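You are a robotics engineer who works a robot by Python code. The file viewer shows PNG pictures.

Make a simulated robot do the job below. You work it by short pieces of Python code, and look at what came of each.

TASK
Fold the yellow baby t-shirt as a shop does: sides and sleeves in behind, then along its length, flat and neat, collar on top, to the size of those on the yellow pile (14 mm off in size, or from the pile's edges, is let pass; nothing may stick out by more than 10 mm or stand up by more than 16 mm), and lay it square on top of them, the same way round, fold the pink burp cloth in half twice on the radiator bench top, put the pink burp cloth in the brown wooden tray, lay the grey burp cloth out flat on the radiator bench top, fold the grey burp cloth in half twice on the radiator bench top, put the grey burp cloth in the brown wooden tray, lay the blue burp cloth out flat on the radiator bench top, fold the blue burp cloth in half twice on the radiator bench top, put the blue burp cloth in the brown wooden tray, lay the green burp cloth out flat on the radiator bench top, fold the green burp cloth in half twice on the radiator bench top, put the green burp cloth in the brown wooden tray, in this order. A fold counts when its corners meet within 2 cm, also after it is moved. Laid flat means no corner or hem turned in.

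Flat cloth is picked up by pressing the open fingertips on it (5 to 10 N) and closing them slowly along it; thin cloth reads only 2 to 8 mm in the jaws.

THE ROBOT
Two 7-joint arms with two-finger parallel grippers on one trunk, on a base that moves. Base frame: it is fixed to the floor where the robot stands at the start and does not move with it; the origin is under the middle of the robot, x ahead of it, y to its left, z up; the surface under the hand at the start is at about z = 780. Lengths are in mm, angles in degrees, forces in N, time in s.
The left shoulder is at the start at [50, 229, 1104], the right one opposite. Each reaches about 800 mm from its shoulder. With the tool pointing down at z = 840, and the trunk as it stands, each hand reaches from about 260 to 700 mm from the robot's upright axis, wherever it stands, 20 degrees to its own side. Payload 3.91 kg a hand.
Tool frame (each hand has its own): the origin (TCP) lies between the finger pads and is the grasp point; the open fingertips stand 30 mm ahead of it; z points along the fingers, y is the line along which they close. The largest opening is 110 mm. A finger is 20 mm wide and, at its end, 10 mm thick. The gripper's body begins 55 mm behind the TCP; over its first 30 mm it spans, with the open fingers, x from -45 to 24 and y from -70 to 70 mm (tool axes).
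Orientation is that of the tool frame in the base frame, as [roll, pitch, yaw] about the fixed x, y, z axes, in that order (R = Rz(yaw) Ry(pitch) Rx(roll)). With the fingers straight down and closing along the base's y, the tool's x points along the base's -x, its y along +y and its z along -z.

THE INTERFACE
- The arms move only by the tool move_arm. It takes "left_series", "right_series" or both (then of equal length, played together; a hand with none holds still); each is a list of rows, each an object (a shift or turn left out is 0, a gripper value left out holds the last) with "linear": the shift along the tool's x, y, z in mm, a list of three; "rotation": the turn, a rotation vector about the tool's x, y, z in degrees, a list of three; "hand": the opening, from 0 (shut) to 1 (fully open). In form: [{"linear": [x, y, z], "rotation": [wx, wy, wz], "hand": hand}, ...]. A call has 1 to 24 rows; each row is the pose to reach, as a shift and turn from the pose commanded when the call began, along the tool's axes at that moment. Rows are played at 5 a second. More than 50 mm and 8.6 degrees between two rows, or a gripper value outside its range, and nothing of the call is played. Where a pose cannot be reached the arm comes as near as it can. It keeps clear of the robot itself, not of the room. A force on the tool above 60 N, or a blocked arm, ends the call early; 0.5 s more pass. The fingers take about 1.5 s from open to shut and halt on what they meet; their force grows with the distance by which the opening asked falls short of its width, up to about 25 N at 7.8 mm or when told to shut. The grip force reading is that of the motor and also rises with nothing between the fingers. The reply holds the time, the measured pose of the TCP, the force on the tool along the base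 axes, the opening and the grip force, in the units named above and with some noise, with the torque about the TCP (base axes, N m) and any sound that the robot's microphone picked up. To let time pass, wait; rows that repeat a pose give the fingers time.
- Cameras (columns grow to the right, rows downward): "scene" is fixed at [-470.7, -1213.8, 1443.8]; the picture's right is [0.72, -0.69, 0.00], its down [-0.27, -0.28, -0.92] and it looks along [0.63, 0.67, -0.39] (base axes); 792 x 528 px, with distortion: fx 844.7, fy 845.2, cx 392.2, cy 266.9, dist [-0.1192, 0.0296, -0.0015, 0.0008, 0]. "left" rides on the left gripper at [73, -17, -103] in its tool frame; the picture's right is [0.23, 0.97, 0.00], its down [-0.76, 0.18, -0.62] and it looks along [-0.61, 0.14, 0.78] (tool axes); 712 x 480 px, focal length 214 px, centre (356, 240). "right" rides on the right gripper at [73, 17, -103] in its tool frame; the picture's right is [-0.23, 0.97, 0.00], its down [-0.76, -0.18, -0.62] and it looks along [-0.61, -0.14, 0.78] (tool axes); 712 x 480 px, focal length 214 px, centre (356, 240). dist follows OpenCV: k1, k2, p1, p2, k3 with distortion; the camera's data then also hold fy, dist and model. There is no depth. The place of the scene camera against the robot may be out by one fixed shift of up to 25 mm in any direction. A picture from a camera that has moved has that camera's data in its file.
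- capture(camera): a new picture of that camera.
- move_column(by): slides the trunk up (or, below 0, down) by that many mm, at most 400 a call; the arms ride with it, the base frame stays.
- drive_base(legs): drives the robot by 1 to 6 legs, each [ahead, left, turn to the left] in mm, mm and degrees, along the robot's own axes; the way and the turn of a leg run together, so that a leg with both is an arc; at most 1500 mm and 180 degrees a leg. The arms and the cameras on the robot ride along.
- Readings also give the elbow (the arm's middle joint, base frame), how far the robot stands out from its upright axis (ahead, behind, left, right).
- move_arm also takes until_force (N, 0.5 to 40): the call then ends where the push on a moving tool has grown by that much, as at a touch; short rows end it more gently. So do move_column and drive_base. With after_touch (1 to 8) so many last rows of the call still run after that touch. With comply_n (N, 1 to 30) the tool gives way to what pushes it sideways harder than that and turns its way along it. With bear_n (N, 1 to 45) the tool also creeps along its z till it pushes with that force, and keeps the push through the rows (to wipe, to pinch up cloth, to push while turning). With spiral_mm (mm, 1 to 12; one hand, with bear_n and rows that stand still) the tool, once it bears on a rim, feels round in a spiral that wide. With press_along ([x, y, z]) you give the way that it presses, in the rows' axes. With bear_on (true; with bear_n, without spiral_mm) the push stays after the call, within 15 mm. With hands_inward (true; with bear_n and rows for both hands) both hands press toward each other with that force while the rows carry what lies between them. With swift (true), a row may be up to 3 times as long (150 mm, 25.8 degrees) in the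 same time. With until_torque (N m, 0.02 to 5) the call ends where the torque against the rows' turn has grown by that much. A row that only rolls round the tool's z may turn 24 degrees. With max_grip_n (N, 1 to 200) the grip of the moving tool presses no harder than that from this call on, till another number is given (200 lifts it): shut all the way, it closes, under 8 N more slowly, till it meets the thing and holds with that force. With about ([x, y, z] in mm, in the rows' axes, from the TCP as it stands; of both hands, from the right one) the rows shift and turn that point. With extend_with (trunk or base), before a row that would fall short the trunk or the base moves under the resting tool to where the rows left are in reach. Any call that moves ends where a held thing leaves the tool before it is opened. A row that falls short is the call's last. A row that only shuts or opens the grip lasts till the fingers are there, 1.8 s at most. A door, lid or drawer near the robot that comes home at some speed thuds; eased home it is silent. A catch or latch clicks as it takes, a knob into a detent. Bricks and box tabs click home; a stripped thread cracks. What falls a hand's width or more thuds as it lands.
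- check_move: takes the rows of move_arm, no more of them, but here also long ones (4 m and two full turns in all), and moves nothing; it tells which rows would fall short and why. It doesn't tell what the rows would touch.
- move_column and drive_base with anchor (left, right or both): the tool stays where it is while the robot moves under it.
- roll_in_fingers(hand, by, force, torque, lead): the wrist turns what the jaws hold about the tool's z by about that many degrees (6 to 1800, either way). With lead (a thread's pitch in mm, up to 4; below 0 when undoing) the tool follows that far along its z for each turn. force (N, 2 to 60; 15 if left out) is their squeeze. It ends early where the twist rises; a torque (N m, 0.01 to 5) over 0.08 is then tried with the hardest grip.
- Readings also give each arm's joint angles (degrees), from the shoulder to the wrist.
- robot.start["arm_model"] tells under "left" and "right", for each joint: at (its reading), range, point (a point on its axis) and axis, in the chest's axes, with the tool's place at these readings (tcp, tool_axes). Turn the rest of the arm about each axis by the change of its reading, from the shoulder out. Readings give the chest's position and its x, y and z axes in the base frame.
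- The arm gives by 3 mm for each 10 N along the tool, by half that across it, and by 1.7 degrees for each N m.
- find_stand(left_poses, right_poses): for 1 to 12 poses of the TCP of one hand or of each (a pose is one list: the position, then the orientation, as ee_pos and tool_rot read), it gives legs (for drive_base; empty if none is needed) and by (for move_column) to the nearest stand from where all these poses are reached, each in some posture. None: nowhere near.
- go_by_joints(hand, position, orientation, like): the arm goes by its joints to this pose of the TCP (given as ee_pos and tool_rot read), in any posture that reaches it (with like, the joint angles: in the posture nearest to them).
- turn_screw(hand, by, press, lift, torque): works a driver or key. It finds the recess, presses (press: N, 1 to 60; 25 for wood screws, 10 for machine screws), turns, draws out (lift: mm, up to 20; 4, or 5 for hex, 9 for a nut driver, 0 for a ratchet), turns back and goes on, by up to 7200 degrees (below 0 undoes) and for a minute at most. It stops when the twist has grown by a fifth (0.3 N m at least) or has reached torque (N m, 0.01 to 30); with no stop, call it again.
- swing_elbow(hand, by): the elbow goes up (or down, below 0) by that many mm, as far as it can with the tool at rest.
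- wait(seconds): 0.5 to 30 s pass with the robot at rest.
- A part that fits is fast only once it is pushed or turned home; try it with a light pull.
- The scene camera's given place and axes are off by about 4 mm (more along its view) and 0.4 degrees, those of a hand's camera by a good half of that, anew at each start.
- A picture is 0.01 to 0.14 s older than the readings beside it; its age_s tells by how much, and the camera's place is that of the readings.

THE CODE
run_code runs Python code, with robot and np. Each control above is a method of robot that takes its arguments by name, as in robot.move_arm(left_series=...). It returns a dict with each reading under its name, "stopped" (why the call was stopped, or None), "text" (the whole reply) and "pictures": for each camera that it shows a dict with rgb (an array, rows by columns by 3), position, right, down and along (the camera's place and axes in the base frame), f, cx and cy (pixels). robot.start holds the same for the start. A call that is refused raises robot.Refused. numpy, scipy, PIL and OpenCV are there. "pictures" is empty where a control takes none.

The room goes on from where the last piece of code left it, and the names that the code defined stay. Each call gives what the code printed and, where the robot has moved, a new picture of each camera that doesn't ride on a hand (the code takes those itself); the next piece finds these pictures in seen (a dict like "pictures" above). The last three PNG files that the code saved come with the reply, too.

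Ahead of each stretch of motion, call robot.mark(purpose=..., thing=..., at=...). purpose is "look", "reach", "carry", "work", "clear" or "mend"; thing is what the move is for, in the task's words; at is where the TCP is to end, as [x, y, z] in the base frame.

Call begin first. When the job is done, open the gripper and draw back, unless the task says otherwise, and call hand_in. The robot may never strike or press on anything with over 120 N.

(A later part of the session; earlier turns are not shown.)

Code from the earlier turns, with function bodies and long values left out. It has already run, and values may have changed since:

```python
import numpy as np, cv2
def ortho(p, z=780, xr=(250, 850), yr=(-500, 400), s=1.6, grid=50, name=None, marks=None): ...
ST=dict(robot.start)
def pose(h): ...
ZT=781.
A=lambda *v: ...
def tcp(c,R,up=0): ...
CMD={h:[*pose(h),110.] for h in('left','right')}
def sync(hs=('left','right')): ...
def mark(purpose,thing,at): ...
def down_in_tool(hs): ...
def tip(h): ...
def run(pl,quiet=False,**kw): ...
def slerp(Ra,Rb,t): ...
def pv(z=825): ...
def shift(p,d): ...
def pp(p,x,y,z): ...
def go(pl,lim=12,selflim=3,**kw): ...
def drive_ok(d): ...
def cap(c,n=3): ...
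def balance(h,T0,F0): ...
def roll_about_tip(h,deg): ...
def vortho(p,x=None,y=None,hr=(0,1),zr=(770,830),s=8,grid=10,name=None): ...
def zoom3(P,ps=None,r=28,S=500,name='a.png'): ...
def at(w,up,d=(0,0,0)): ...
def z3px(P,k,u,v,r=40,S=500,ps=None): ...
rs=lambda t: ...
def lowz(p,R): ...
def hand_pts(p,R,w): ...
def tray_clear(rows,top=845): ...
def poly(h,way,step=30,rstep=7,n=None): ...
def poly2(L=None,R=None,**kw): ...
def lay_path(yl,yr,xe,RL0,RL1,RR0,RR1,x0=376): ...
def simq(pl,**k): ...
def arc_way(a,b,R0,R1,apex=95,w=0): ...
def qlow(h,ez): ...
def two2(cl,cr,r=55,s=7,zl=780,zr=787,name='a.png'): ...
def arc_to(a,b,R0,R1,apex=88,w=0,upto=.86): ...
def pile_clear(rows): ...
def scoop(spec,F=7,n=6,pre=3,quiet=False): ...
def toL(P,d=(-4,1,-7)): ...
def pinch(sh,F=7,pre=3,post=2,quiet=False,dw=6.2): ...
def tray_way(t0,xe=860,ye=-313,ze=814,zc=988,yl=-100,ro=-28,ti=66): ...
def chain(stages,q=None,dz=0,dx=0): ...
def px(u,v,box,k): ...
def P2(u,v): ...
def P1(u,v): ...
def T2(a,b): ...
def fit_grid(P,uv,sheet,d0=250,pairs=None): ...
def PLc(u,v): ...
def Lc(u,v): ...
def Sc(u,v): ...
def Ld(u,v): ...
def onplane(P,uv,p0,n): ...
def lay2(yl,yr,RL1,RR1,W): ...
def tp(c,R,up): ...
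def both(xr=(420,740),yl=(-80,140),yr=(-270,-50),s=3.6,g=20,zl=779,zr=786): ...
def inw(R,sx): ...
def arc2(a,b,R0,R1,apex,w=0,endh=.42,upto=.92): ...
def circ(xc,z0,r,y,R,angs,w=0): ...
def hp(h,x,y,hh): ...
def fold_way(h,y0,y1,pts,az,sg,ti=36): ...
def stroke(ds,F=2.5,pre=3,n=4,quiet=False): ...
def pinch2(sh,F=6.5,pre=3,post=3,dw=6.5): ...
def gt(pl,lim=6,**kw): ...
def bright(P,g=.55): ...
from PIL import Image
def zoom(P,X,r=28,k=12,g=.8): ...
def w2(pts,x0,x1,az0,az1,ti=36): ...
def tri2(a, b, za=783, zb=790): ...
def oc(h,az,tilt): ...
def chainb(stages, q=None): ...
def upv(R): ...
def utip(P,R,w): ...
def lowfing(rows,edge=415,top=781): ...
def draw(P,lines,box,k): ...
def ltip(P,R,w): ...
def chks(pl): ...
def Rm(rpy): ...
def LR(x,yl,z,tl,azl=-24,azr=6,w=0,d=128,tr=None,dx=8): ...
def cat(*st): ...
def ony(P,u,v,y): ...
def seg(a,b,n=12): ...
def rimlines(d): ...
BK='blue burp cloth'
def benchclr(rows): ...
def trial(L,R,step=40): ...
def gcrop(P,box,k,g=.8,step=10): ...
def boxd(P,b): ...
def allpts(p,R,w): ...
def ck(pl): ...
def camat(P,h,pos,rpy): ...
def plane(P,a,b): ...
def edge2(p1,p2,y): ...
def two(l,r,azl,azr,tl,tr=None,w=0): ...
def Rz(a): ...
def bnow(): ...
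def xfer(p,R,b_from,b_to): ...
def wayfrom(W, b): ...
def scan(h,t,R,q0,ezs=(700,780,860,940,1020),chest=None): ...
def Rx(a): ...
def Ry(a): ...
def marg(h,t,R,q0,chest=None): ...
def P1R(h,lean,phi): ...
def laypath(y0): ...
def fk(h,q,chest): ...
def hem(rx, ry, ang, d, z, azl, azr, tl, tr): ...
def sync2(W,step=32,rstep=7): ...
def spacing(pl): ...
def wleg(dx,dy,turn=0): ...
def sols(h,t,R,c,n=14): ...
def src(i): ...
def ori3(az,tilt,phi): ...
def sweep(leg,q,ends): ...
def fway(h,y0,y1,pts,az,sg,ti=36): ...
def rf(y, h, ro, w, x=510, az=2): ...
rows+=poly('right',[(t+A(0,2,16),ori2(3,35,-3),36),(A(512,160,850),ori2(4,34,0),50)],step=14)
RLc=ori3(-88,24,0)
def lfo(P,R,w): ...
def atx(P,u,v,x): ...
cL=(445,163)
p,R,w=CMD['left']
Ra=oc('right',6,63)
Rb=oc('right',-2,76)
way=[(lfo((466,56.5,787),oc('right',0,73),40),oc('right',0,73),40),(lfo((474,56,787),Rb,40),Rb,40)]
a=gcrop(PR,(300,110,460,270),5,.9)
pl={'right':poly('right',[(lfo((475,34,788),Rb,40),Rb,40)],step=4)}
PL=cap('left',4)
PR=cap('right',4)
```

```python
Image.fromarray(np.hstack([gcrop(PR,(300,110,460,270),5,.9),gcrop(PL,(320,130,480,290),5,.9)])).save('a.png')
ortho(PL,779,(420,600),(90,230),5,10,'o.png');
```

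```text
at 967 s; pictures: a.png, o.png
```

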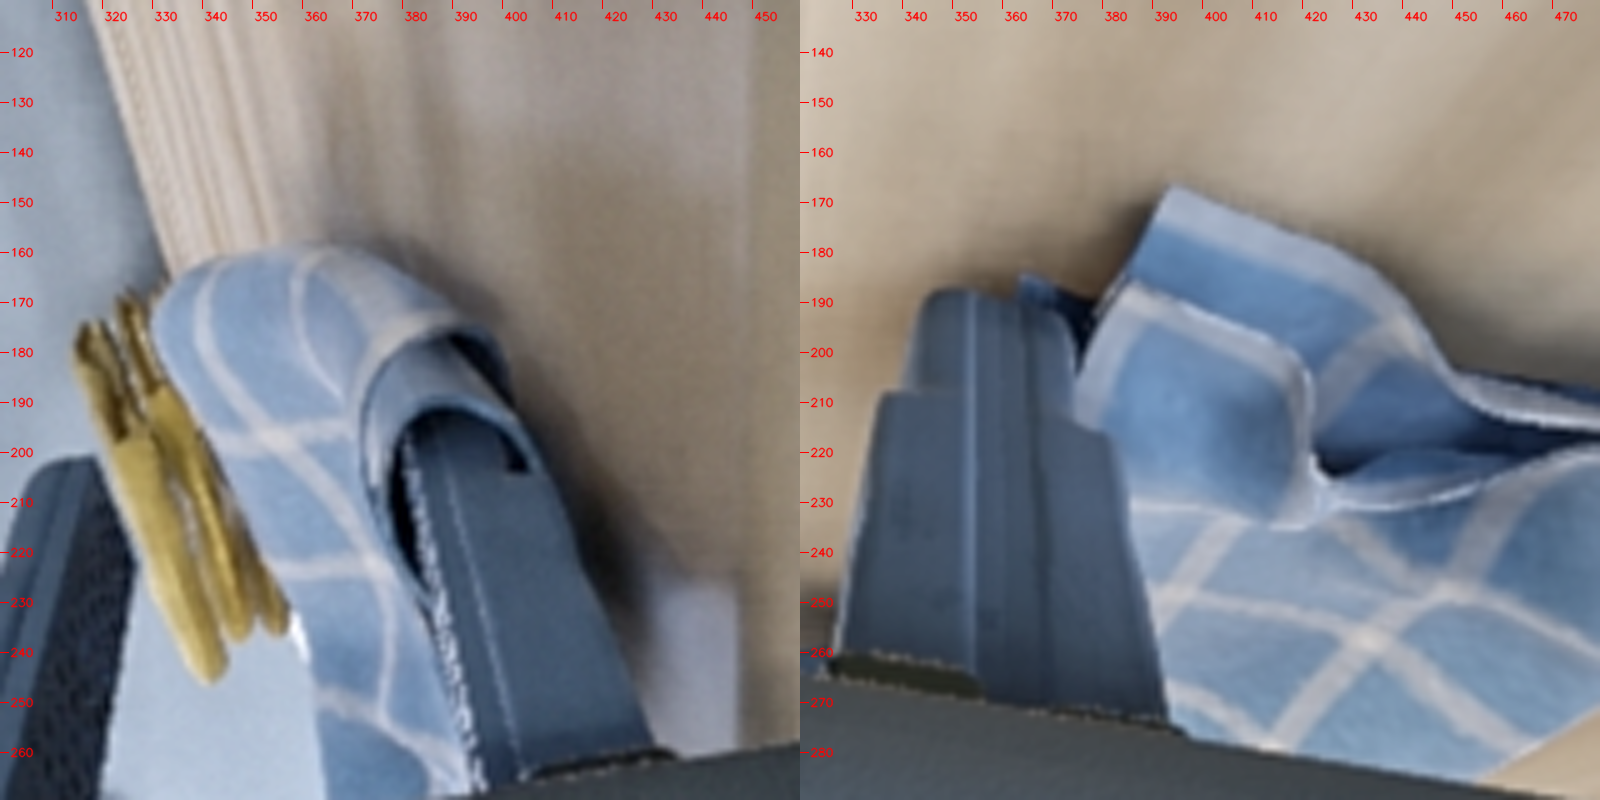

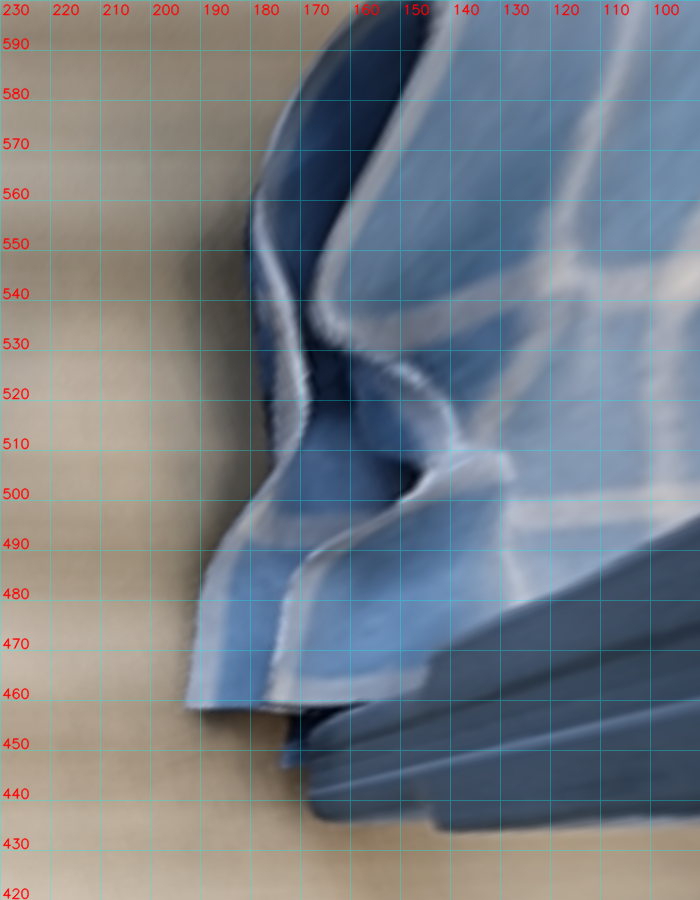

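```python
p,R,w=CMD['left'];run({'left':[(p,R,w)]*2},bear_n=7,press_along=down_in_tool(['left']),bear_on=True,quiet=True)
pl={'right':poly('right',[(lfo((475,33,790.5),Rb,40),Rb,40),(lfo((475,28,791),Rb,40),Rb,40)],step=2.5)}
mark('mend',BK,pl['right'][-1][0]);go(pl,selflim=15)
PL=cap('left',4);PR=cap('right',4)
Image.fromarray(np.hstack([gcrop(PR,(300,110,460,270),5,.9),gcrop(PL,(320,130,480,290),5,.9)])).save('a.png')
ortho(PL,779,(420,600),(90,230),5,10,'o.png');
```

```text
reply: ['stops so far: 1']
{'right': (272, 'body', 'bar'), 'self': (68, 'body', 'body')}
  reply: ['stops so far: 1']
t 968.7 stopped None base [-84.4, 46.5, 0.3] chest [-85.7, 48.3, 1023.1]
  left [444.8, 167.0, 806.6] [179.6, 24.5, 91.7] F [-0.6, -2.5, 6.9] w 0.0 g 19.5 elb [210.0, 417.0, 895.2] q [60, 30, -50, 84, -102, 91, 135] err [0.  0.1 0. ]
  right [452.6, 28.4, 827.9] [-104.1, 0.1, -91.9] F [-0.4, 0.5, 1.1] w 40.5 g 0.0 elb [255.0, -258.2, 941.1] q [75, 18, -102, 106, -4, -90, 12] err [-0.6 -0.4  0.5]
[(150, 'wrist', 'lstrut'), (272, 'body', 'bar')] (73, 'body', 'body')
at 969 s; pictures: scene, a.png, o.png
```

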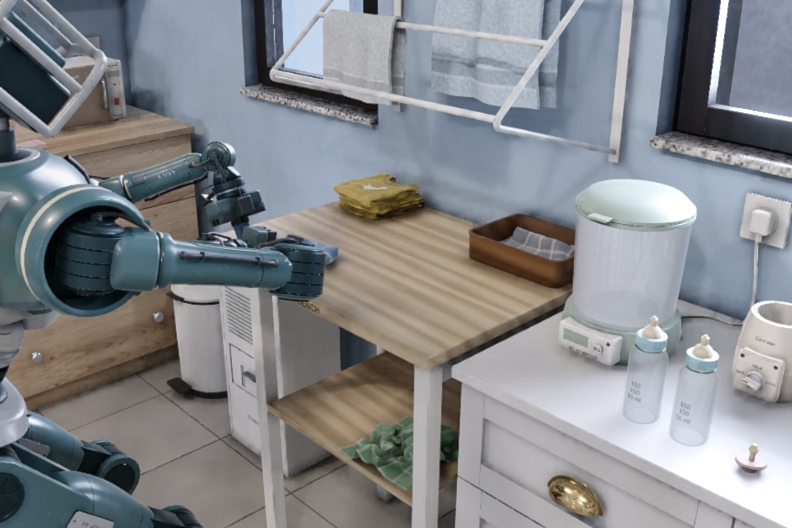

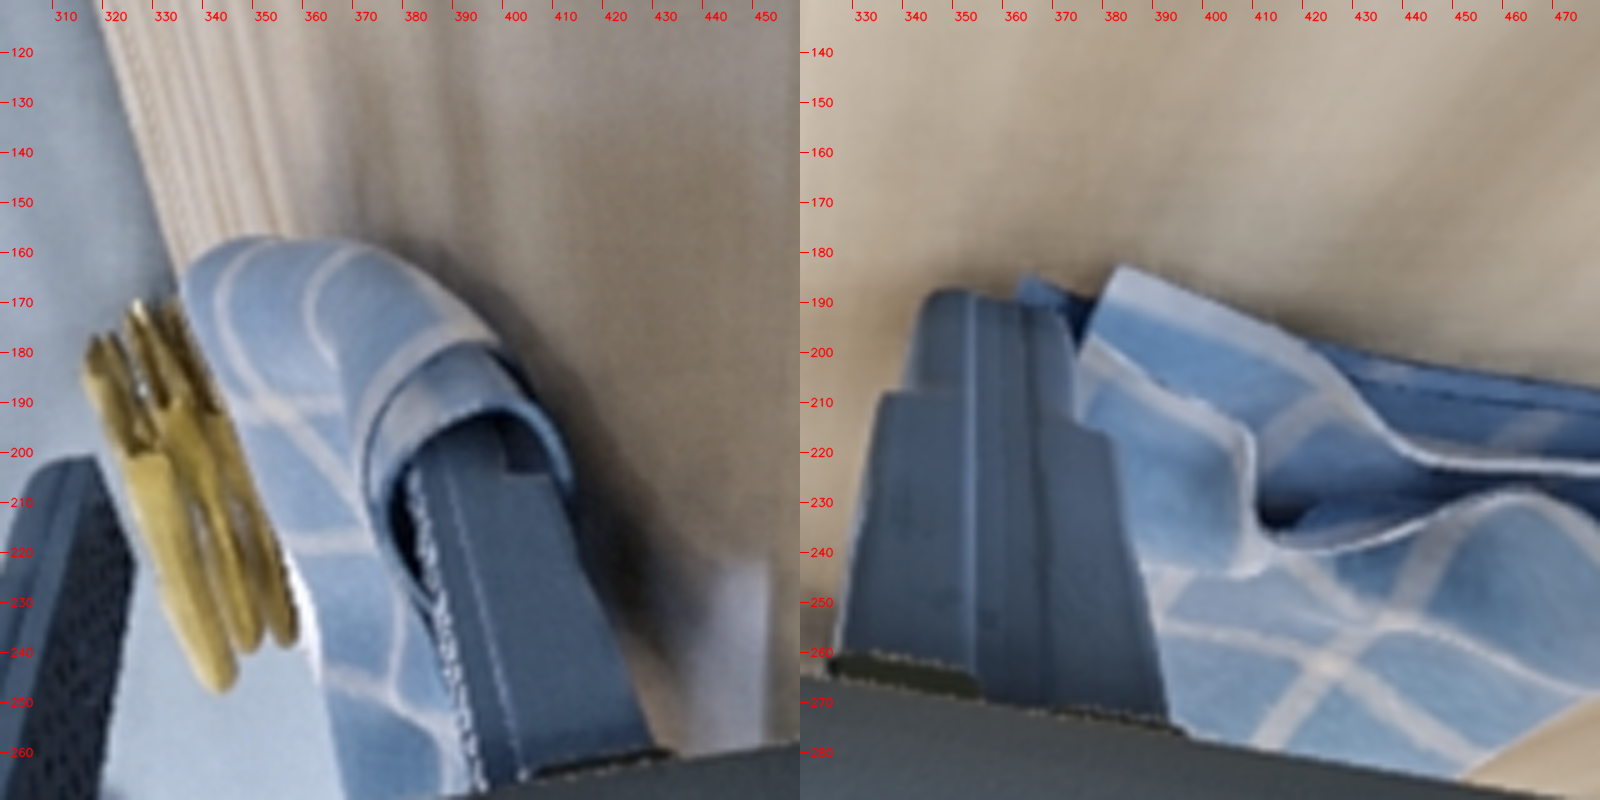

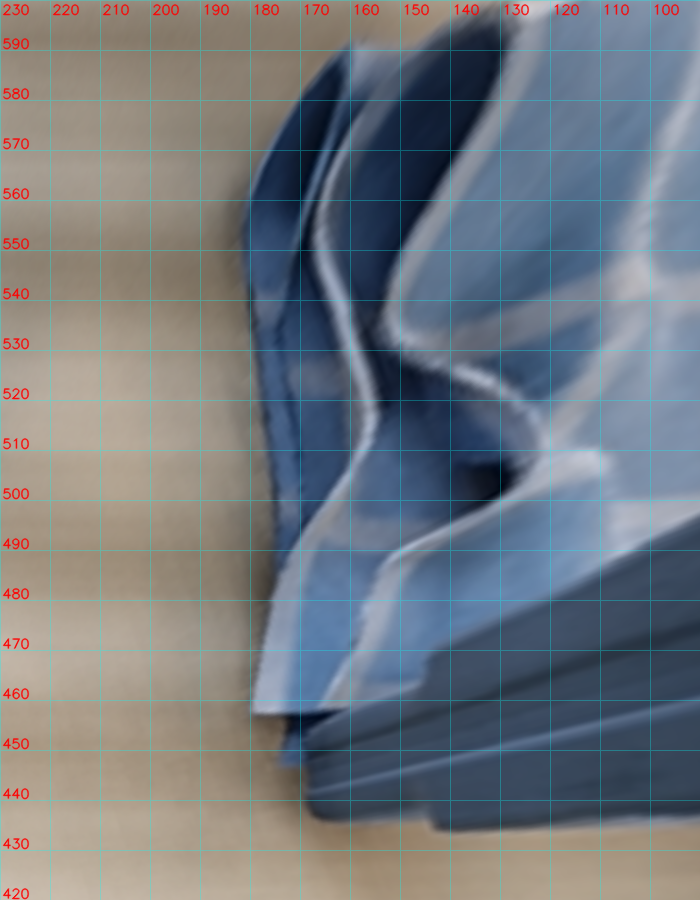

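```python
Rp=oc('right',6,55)
way=[(lfo((474,34,789.5),Rb,40),Rb,40),(lfo((455,37,789),Rb,40),Rb,40),(lfo((440,39,791),oc('right',0,73),40),oc('right',0,73),40),(lfo((444,46,816),oc('right',3,66),40),oc('right',3,66),40),(lfo((480,56,822),oc('right',5,59),40),oc('right',5,59),40),(lfo((504,60,812),Rp,40),Rp,40)]
pl={'right':poly('right',way,step=13)}
mark('reach',BK,lfo((504,60,790),Rp,40)-30*Rp[:,2]);go(pl,selflim=10,quiet=True)
tl=tip('left')
go({'left':poly('left',[(tl+A(-1,1,14),RLc,0),(tp((470,170),RLc,38),RLc,0),(tp((490,165),RLc,32),RLc,0)],step=14)},selflim=10)
PL=cap('left',4);PR=cap('right',4)
Image.fromarray(np.hstack([gcrop(PL,(260,90,460,290),4,.9),gcrop(PR,(280,90,480,290),4,.9)])).save('a.png')
both((410,620),(60,220),(0,200),4,10,780,789);print(PL['position'],PR['position'])
```

```text
{'right': (194, 'body', 'bar'), 'self': (54, 'body', 'body')}
  reply: ['stops so far: 1']
{'left': (91, 'wrist', 'lstrut'), 'self': (51, 'body', 'body')}
  reply: ['stops so far: 1']
t 973.1 stopped None base [-84.4, 46.5, 0.3] chest [-85.3, 48.6, 1023.9]
  left [490.5, 170.3, 839.8] [-179.6, 23.6, 92.0] F [0.2, -0.3, 0.1] w 0.0 g 19.6 elb [238.0, 388.1, 928.1] q [68, 24, -51, 69, -101, 95, 129] err [0. 0. 0.]
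  right [496.8, 58.8, 853.7] [-124.9, 0.1, -83.9] F [-0.2, -1.1, 0.4] w 40.5 g 0.1 elb [264.1, -247.9, 975.0] q [81, 16, -90, 95, 27, -75, -9] err [ 0.1 -0.4 -0.1]
[(93, 'wrist', 'lstrut'), (194, 'body', 'bar')] (53, 'body', 'body')
[471.29125 277.191   907.18625] [409.78412 -23.02568 896.2628 ]
at 973 s; pictures: scene, a.png, o.png
```

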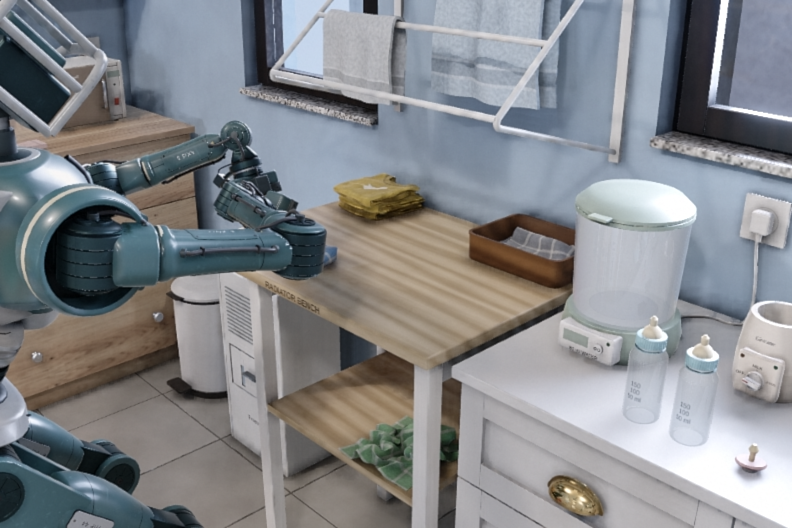

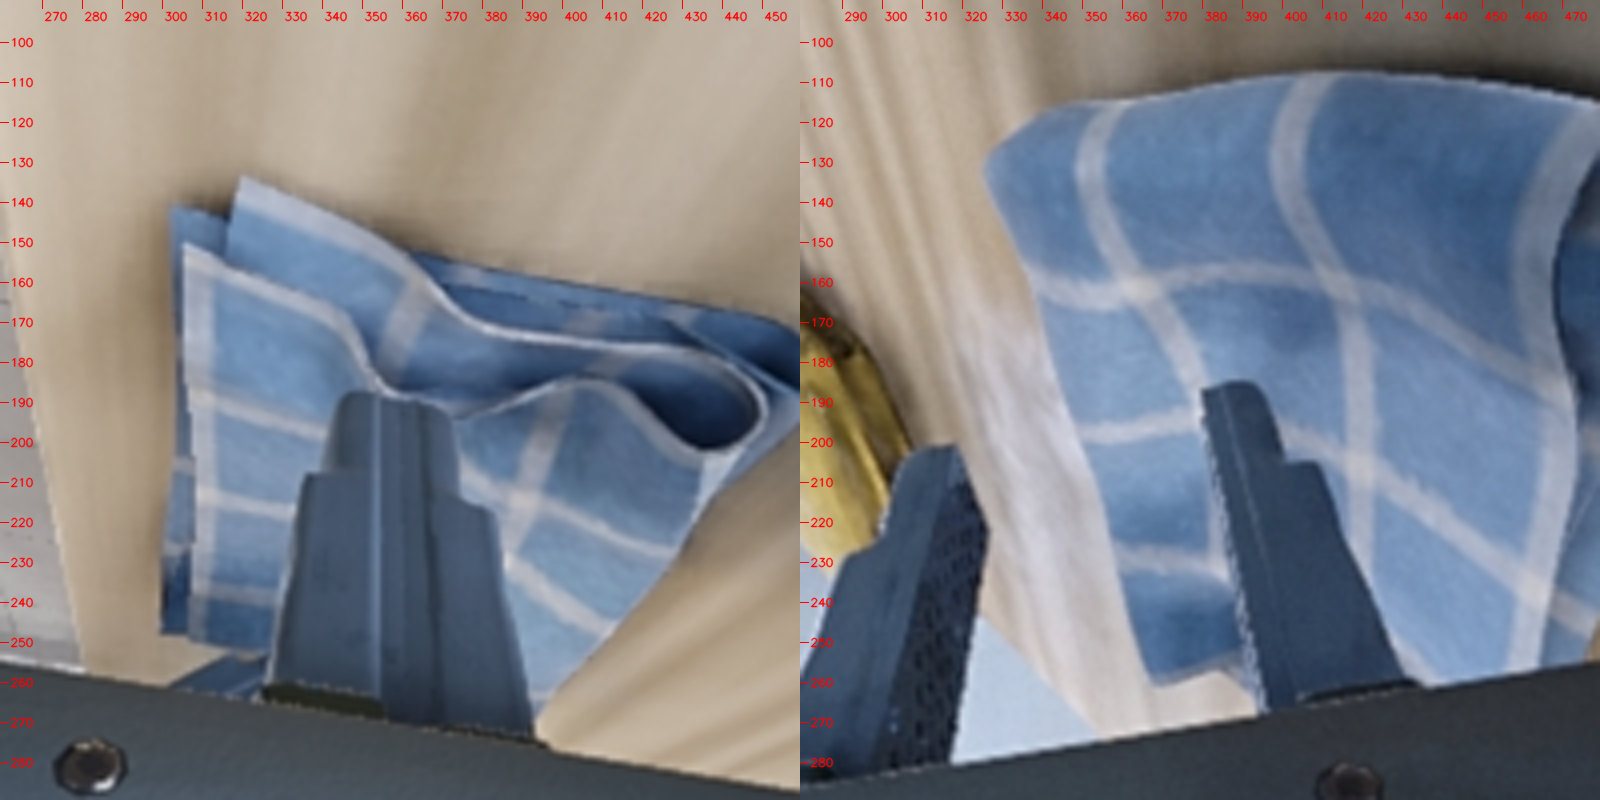

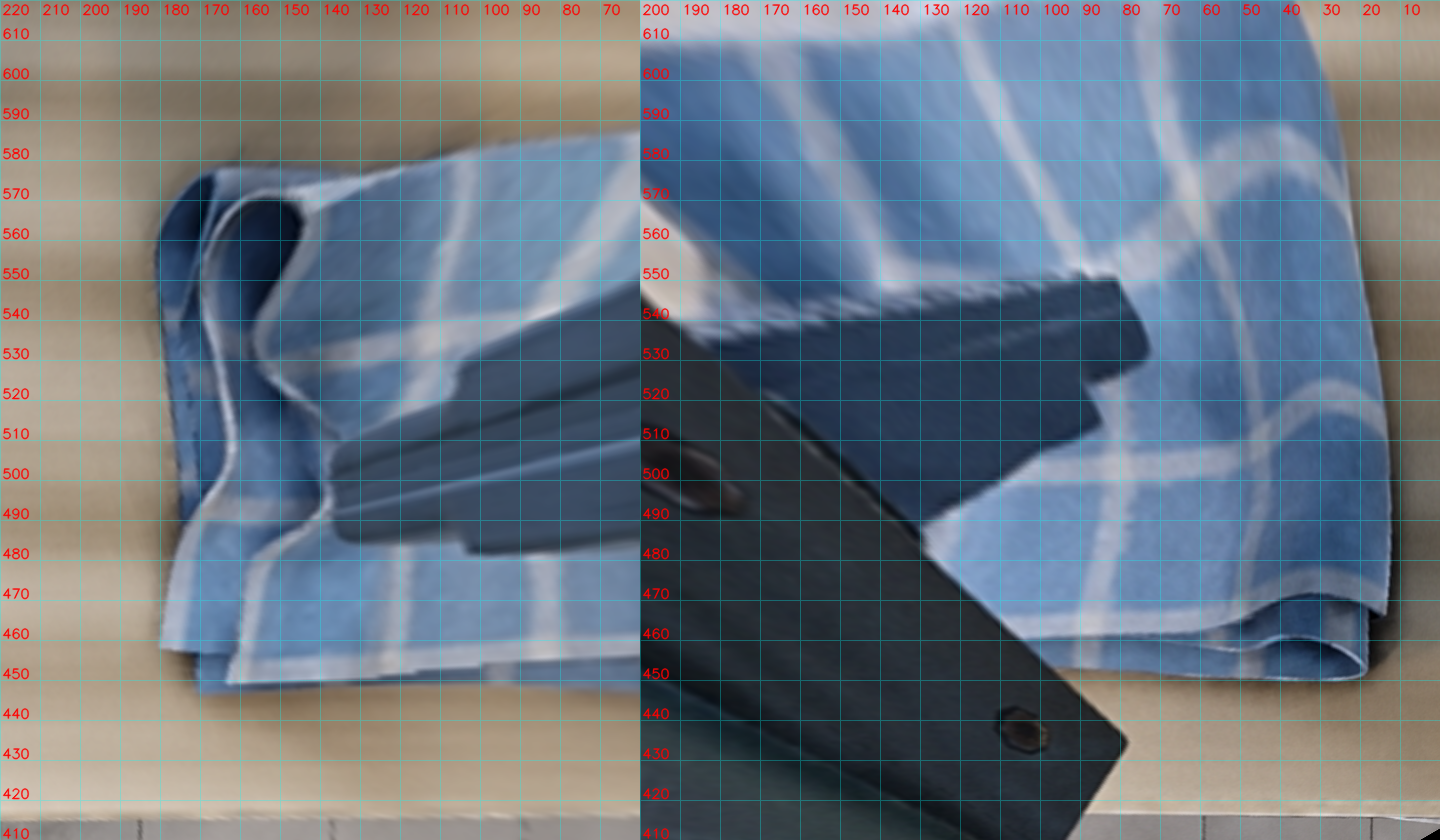

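```python
RLt=ori3(-35,22,-2.5);cv=A(np.sin(np.radians(35)),np.cos(np.radians(35)),0)
of=A(483,171,0);c=of-cv*12.5      # outer finger's inner face, centre
mark('mend',BK,tcp(c[:2],RLt,0))
go({'left':poly('left',[(tp((478,162),RLt,24),slerp(RLc,RLt,.8),25),(tp(c[:2],RLt,14),RLt,25),(tp(c[:2],RLt,3),RLt,25)],step=10)},selflim=10,quiet=True)
PL=cap('left',3);a=gcrop(PL,(290,130,450,290),5,.9);o1=ortho(PL,780,(420,540),(110,210),7,10)
p,R,w=CMD['left']
rows=[(p,R,25)]*4+[(p+cv*2.5,R,20),(p+cv*5,R,15),(p+cv*5,R,15),(p+cv*5,R,15)]
run({'left':rows},bear_n=3,press_along=down_in_tool(['left']),bear_on=True);print(round(pose('left')[0][2]-tcp((0,0),R)[2]+ZT,1))
PL=cap('left',3);Image.fromarray(np.hstack([a,gcrop(PL,(290,130,450,290),5,.9)])).save('a.png')
Image.fromarray(np.hstack([o1,ortho(PL,780,(420,540),(110,210),7,10)])).save('o.png');print(PL['position'])
```

```text
sim 9 rows {'left': (99, 'wrist', 'lstrut', 0), 'lefterr': 0, 'self': (3, 'body', 'body', 7)}
check: every row is in reach

Traceback (most recent call last):
  File "code452", line 5, in <module>
    go({'left':poly('left',[(tp((478,162),RLt,24),slerp(RLc,RLt,.8),25),(tp(c[:2],RLt,14),RLt,25),(tp(c[:2],RLt,3),RLt,25)],step=10)},selflim=10,quiet=True)
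    ~~^^^^^^^^^^^^^^^^^^^^^^^^^^^^^^^^^^^^^^^^^^^^^^^^^^^^^^^^^^^^^^^^^^^^^^^^^^^^^^^^^^^^^^^^^^^^^^^^^^^^^^^^^^^^^^^^^^^^^^^^^^^^^^^^^^^^^^^^^^^^^^^^^^^^^^
  File "code57", line 8, in go
    if bad: print(t);raise RuntimeError('not run: %s'%bad)
                     ^^^^^^^^^^^^^^^^^^^^^^^^^^^^^^^^^^^^^
RuntimeError: not run: ['self']
at 973 s; pictures: scene
```

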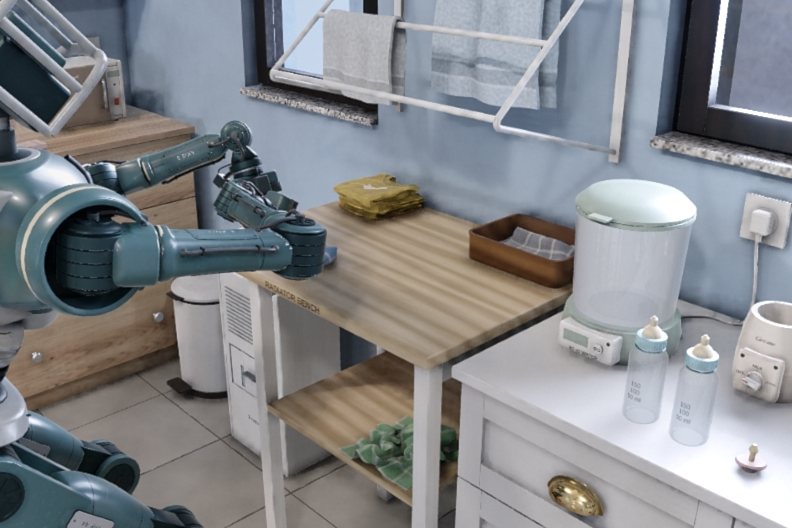

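```python
RLt=ori3(-40,24,-2.5);cv=A(np.sin(np.radians(40)),np.cos(np.radians(40)),0);c=of-cv*12.5
Rp=oc('right',24,55)
W=dict(L=[(tp((478,163),RLt,24),slerp(RLc,RLt,.8),25),(tp(c[:2],RLt,14),RLt,25),(tp(c[:2],RLt,3),RLt,25)],R=[(lfo((504,58,811),Rp,40),Rp,40),(lfo((504,58,807),Rp,40),Rp,40),(lfo((504,58,803),Rp,40),Rp,40)])
mark('mend',BK,tcp(c[:2],RLt,0))
go(sync2(W,step=10),selflim=10,quiet=True)
PL=cap('left',3);a=gcrop(PL,(290,130,450,290),5,.9);o1=ortho(PL,780,(420,540),(110,210),7,10)
p,R,w=CMD['left']
rows=[(p,R,25)]*4+[(p+cv*2.5,R,20),(p+cv*5,R,15),(p+cv*5,R,15),(p+cv*5,R,15)]
run({'left':rows},bear_n=3,press_along=down_in_tool(['left']),bear_on=True);print(round(pose('left')[0][2]-tcp((0,0),R)[2]+ZT,1))
PL=cap('left',3);Image.fromarray(np.hstack([a,gcrop(PL,(290,130,450,290),5,.9)])).save('a.png')
Image.fromarray(np.hstack([o1,ortho(PL,780,(420,540),(110,210),7,10)])).save('o.png');print(PL['position'])
```

```text
{'left': (99, 'wrist', 'lstrut'), 'right': (194, 'body', 'bar'), 'self': (32, 'body', 'body')}
  reply: ['stops so far: 1']
  reply: ['stops so far: 1']
t 977.7 stopped None base [-84.4, 46.5, 0.3] chest [-85.5, 48.5, 1023.7]
  left [474.2, 169.8, 809.0] [-177.4, 23.8, 141.2] F [-0.6, -1.1, 2.4] w 13.5 g 1.0 elb [190.9, 330.2, 818.0] q [44, 11, -22, 90, -144, 104, 171] err [0. 0. 0.]
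  right [497.2, 55.2, 844.8] [-124.9, -0.2, -66.1] F [-0.3, -0.9, 0.0] w 40.5 g 0.1 elb [252.9, -289.3, 980.1] q [81, 24, -92, 98, 32, -55, -22] err [-0.1  0.2  0. ]
[(165, 'wrist', 'lstrut'), (201, 'body', 'bar')] (37, 'body', 'body')
778.4
[383.19075 228.094   876.577  ]
at 978 s; pictures: scene, a.png, o.png
```

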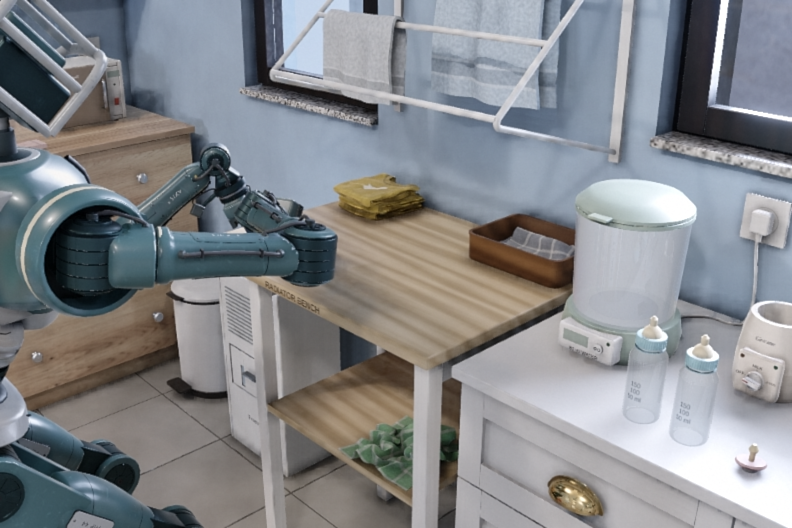

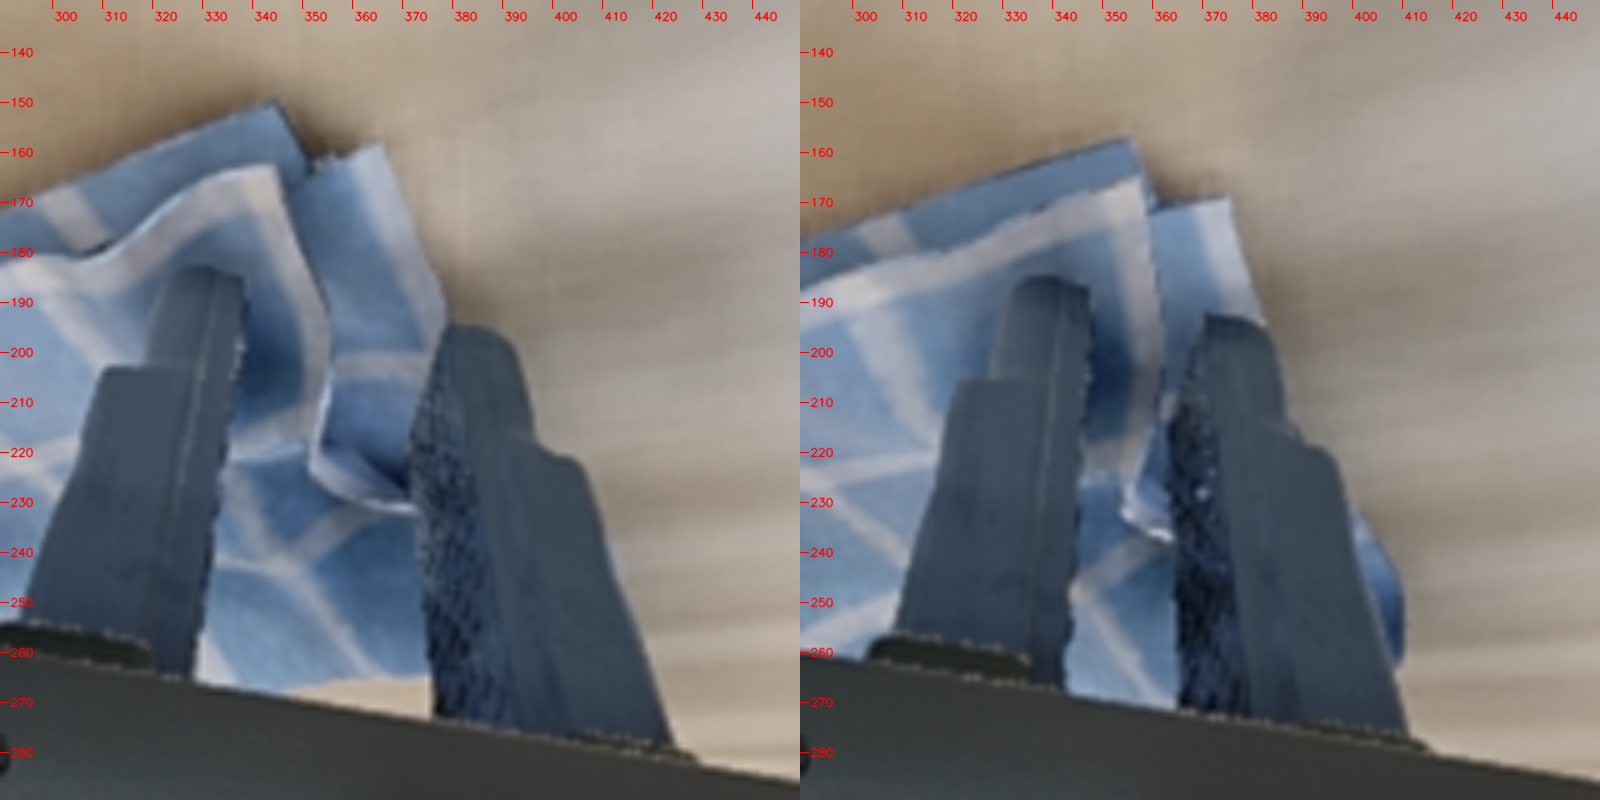

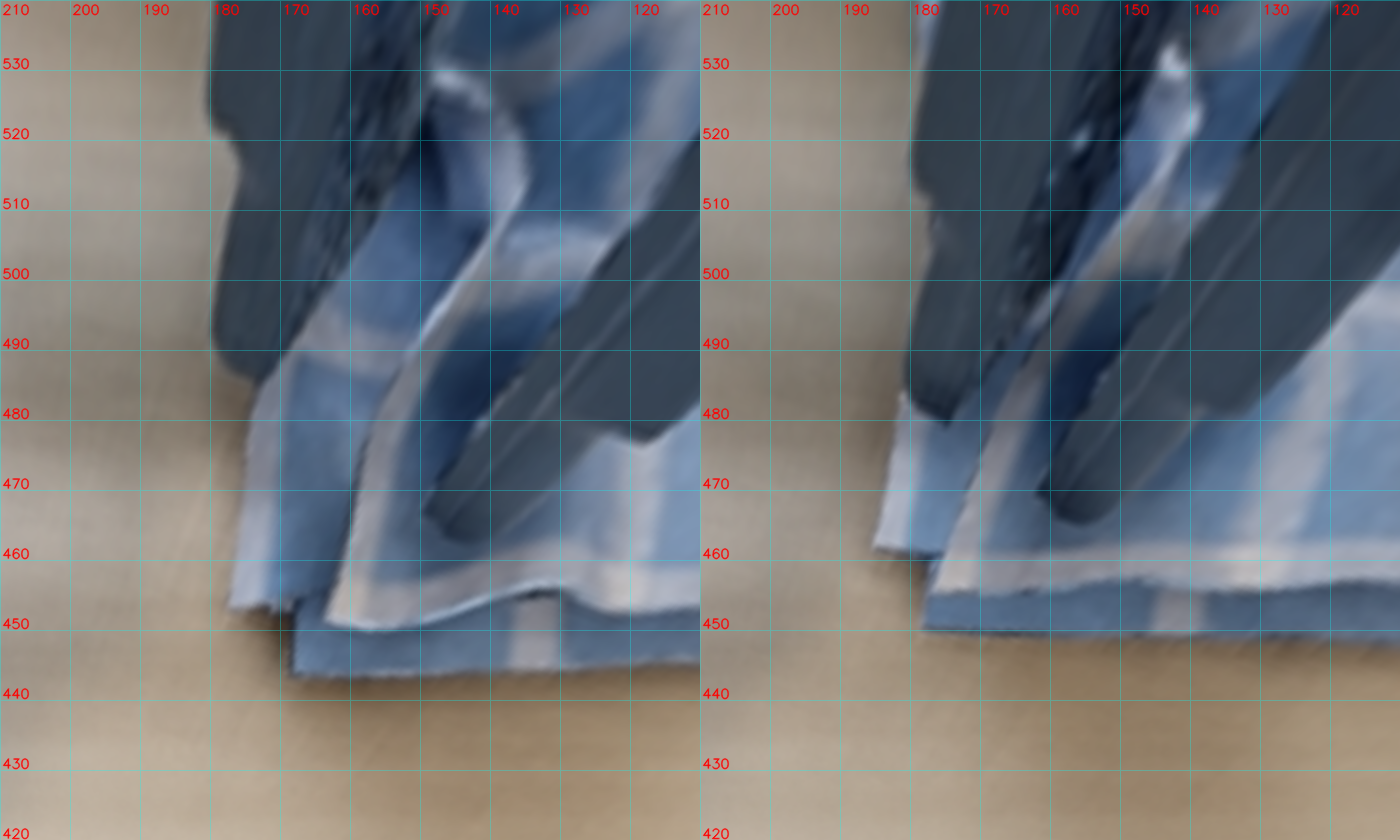

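```python
RLp=ori3(-58,24,0);cL=(498,146);tl=tip('left')
W=dict(L=[(tl+A(1,-1,13),RLt,15),(tp((492,150),RLp,22),RLp,15),(tp(cL,RLp,12),RLp,15),(tp(cL,RLp,2),RLp,15)],R=[(lfo((504,59,802),Rp,40),Rp,40),(lfo((505,61,800),Rp,40),Rp,40),(lfo((505,62,796),Rp,40),Rp,40),(lfo((505,62,791),Rp,40),Rp,40)])
mark('work',BK,tcp((424,146),RLp,0));go(sync2(W,step=10),selflim=10,quiet=True)
for h in('left','right'):
    p,R,w=CMD[h];run({h:[(p,R,w)]*4},bear_n=5.5,press_along=down_in_tool([h]),bear_on=True,quiet=True)
print([ST[h+'_ft_force'] for h in CMD],round(pose('left')[0][2]-tcp((0,0),RLp)[2]+ZT,1),(tip('right')-upv(Rp)*30).round(1))
sync()
pl={h:[(CMD[h][0]+A(d*i/6,0,0),CMD[h][1],CMD[h][2]) for i in range(1,7)] for h,d in(('left',-38),('right',-39))}
if min(ST[h+'_ft_force'][2] for h in CMD)>2.5: go(pl,selflim=10)
PL=cap('left',3);PR=cap('right',3)
both((370,580),(60,220),(0,200),4,10,780,789)
```

```text
{'left': (128, 'wrist', 'lstrut'), 'right': (201, 'body', 'bar'), 'self': (21, 'body', 'body')}
  reply: ['stops so far: 1']
  reply: ['stops so far: 1']
  reply: ['stops so far: 1']
[[0.1, -0.2, 5.0], [-0.4, -1.0, 4.5]] 778.0 [504.7  61.9 787.3]
{'left': (147, 'wrist', 'lstrut'), 'right': (218, 'body', 'bar'), 'self': (22, 'body', 'body')}
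  reply: ['stops so far: 1']
t 983.5 stopped None base [-84.4, 46.5, 0.3] chest [-85.8, 48.5, 1023.7]
  left [457.7, 150.3, 809.3] [179.5, 24.3, 122.1] F [1.8, -0.1, 6.3] w 13.5 g 0.2 elb [191.9, 336.0, 820.9] q [45, 12, -25, 91, -137, 103, 158] err [1.2 0.1 0.6]
  right [460.0, 58.7, 828.7] [-124.4, -0.3, -66.1] F [0.9, -0.9, 4.5] w 39.8 g 0.0 elb [247.1, -294.9, 962.8] q [78, 26, -92, 105, 25, -60, -17] err [ 1.2 -0.2 -0.2]
[(170, 'wrist', 'lstrut'), (236, 'body', 'bar')] (22, 'body', 'body')
at 983 s; pictures: scene, o.png
```

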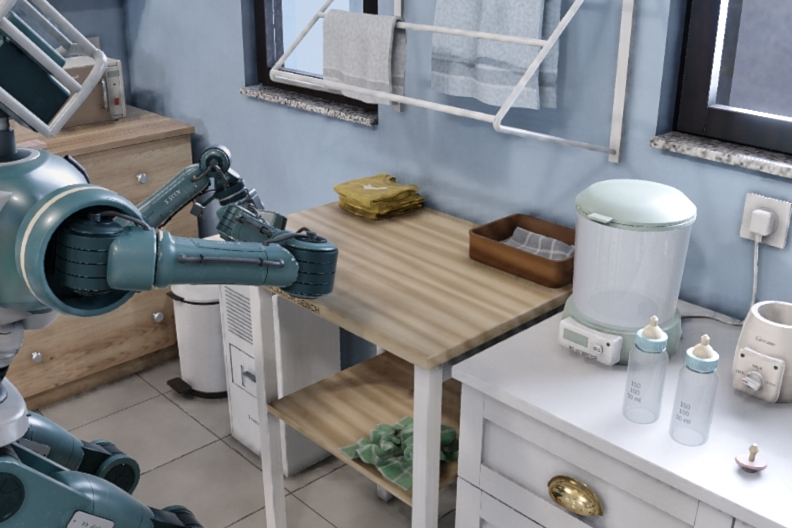

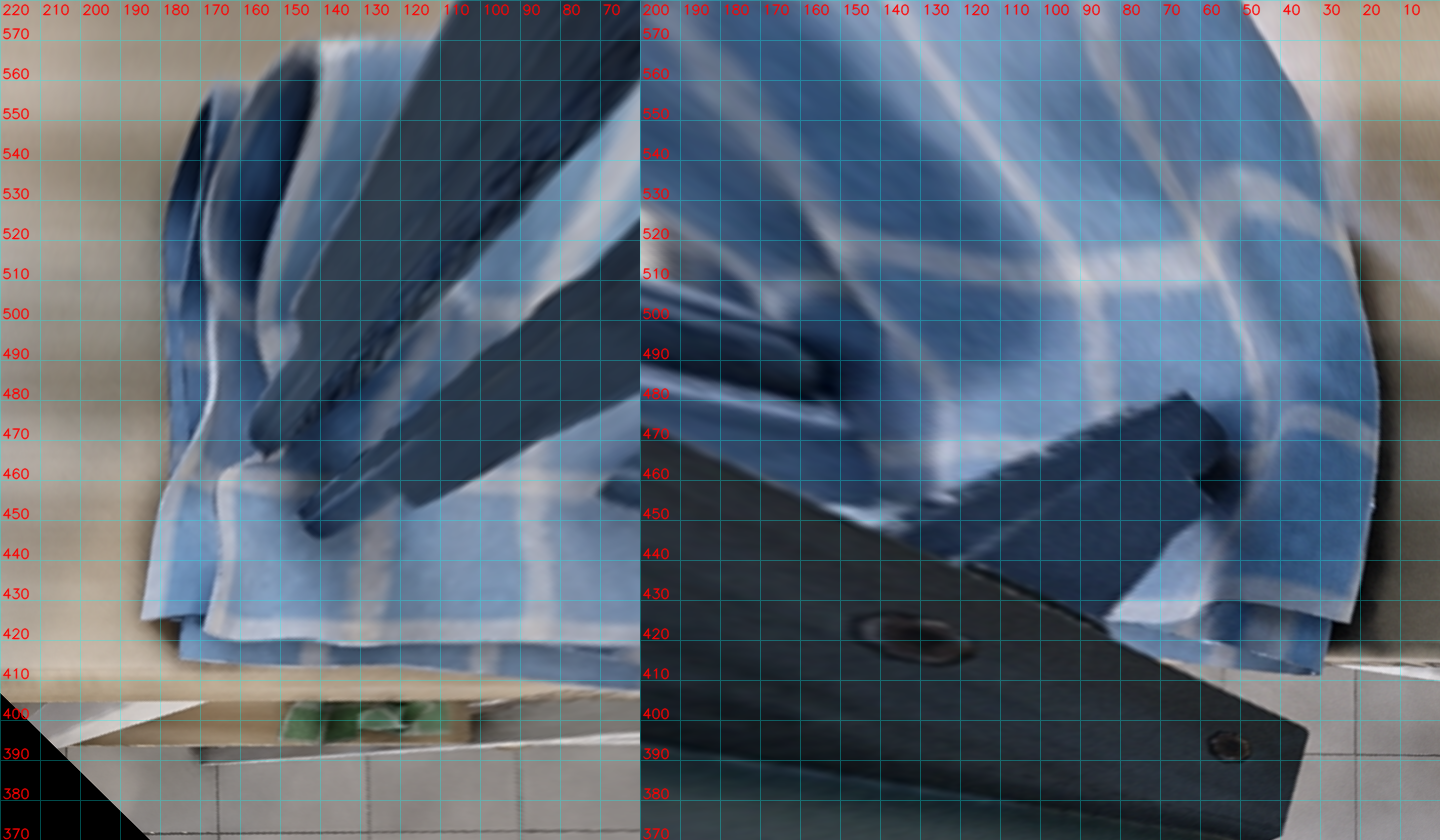

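```python
pl={h:[(CMD[h][0]+A(d*i/6,0,0),CMD[h][1],CMD[h][2]) for i in range(1,7)] for h,d in(('left',-35),('right',-33))}
go(pl,selflim=10,quiet=True)
RLg=oc('left',-30,66);RRg=oc('right',10,50);tl,tr=tip('left'),tip('right')
W=dict(L=[(tl+A(0,1,20),RLp,18),(A(396,160,822),slerp(RLp,RLg,.45),40),(A(366,178,800),slerp(RLp,RLg,.9),56),(ltip((372,180,750),RLg,56),RLg,56)],
       R=[(tr+A(0,0,18),Rp,42),(A(415,56,834),oc('right',19,54),48),(A(386,50,822),oc('right',13,52),52),(ltip((374,46,768),RRg,52),RRg,52)])
pl=sync2(W,step=22);w,q=simq(pl);print(len(pl['left']),w,{h:q[h].round().astype(int).tolist() for h in pl},ck(pl),[benchclr(pl[h]) for h in pl])
for h in pl: print([ (p+30*R[:,2]-upv(R)*(w/2+5)).round().astype(int).tolist() for p,R,w in pl[h]])
PL=cap('left',3);PR=cap('right',3);PS=cap('scene',3)
Image.fromarray(np.hstack([gcrop(PL,(240,90,440,290),4,.9),gcrop(PR,(320,90,520,290),4,.9)])).save('a.png')
```

```text
{'left': (174, 'wrist', 'lstrut'), 'right': (239, 'body', 'bar'), 'self': (22, 'body', 'body')}
  reply: ['stops so far: 1']
13 {'left': (186, 'wrist', 'lstrut', 0), 'lefterr': 0, 'right': (243, 'body', 'bar', 0), 'righterr': 0, 'self': (23, 'body', 'body', 0)} {'left': [8, 45, -32, 131, -163, 43, 119], 'right': [74, 23, -94, 120, 22, -88, 0]} every row is in reach [(14.8, 'top', 0), (21.6, 'top', 0)]
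[[416, 134, 802], [411, 136, 807], [404, 139, 811], [394, 144, 812], [385, 149, 812], [376, 154, 810], [370, 159, 806], [363, 166, 800], [356, 172, 793], [351, 177, 785], [350, 181, 775], [355, 183, 764], [370, 181, 745]]
[[435, 63, 809], [432, 62, 810], [425, 59, 811], [417, 56, 811], [408, 53, 811], [400, 51, 811], [393, 49, 810], [385, 48, 809], [378, 47, 807], [372, 47, 804], [368, 46, 800], [368, 46, 790], [371, 45, 764]]
at 985 s; pictures: scene, a.png
```

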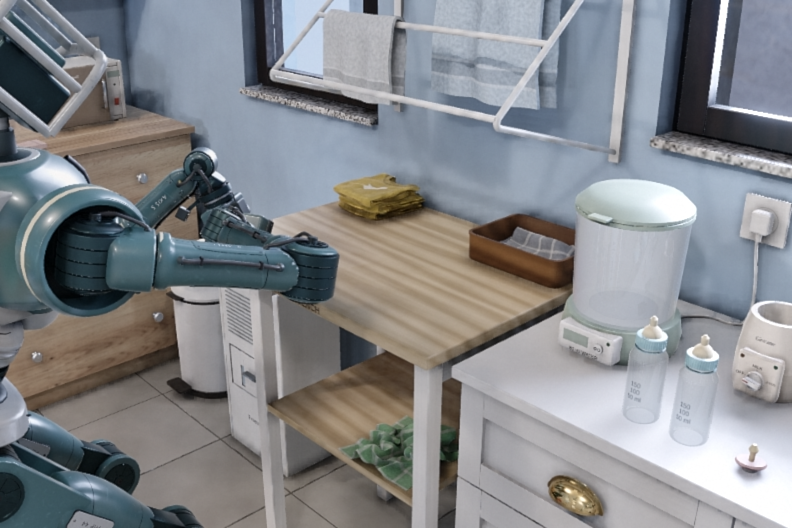

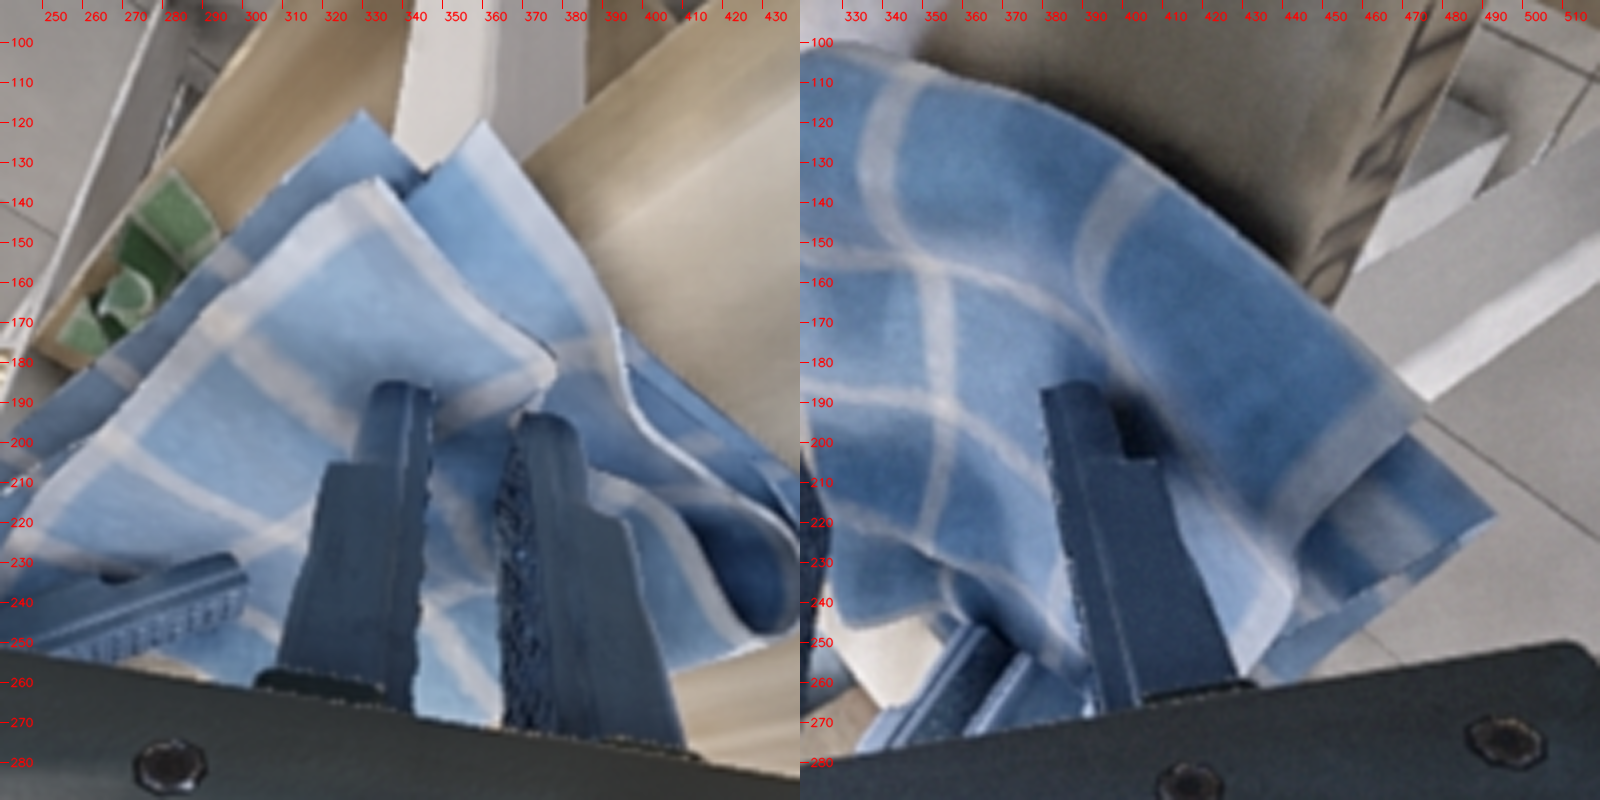

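```python
W['R'][2]=(A(382,50,822),oc('right',13,52),52);W['R'][3]=(ltip((370,46,768),RRg,52),RRg,52)
pl=sync2(W,step=22)
mark('reach',BK,A(408,165,784)-30*RLg[:,2]);go(pl,selflim=10)
PL0,PR0=PL,PR
PL=cap('left',4);PR=cap('right',4);PS=cap('scene',3)
Image.fromarray(np.hstack([gcrop(PL,(300,90,460,250),5,.9),gcrop(PR,(270,90,430,250),5,.9)])).save('a.png');print(PL['position'],PR['position'])
```

```text
{'left': (186, 'wrist', 'lstrut'), 'right': (243, 'body', 'bar'), 'self': (23, 'body', 'body')}
  reply: ['stops so far: 1']
t 988.2 stopped None base [-84.4, 46.5, 0.3] chest [-85.5, 48.5, 1024.2]
  left [359.2, 188.1, 784.2] [113.9, 0.1, 59.9] F [-0.2, -0.5, -0.3] w 55.0 g 0.1 elb [5.1, 486.0, 797.8] q [6, 44, -30, 130, -163, 43, 117] err [0. 0. 0.]
  right [363.6, 44.7, 805.4] [-130.5, 0.1, -79.9] F [-0.5, -0.9, 0.5] w 52.2 g 0.1 elb [247.0, -280.1, 939.6] q [74, 23, -94, 120, 22, -88, 0] err [-0.2 -0.2 -1.8]
[(346, 'body', 'lstrut'), (308, 'body', 'bar')] (86, 'body', 'body')
[306.768   300.87475 811.534  ] [286.94612 -42.2766  857.12688]
at 988 s; pictures: scene, a.png
```

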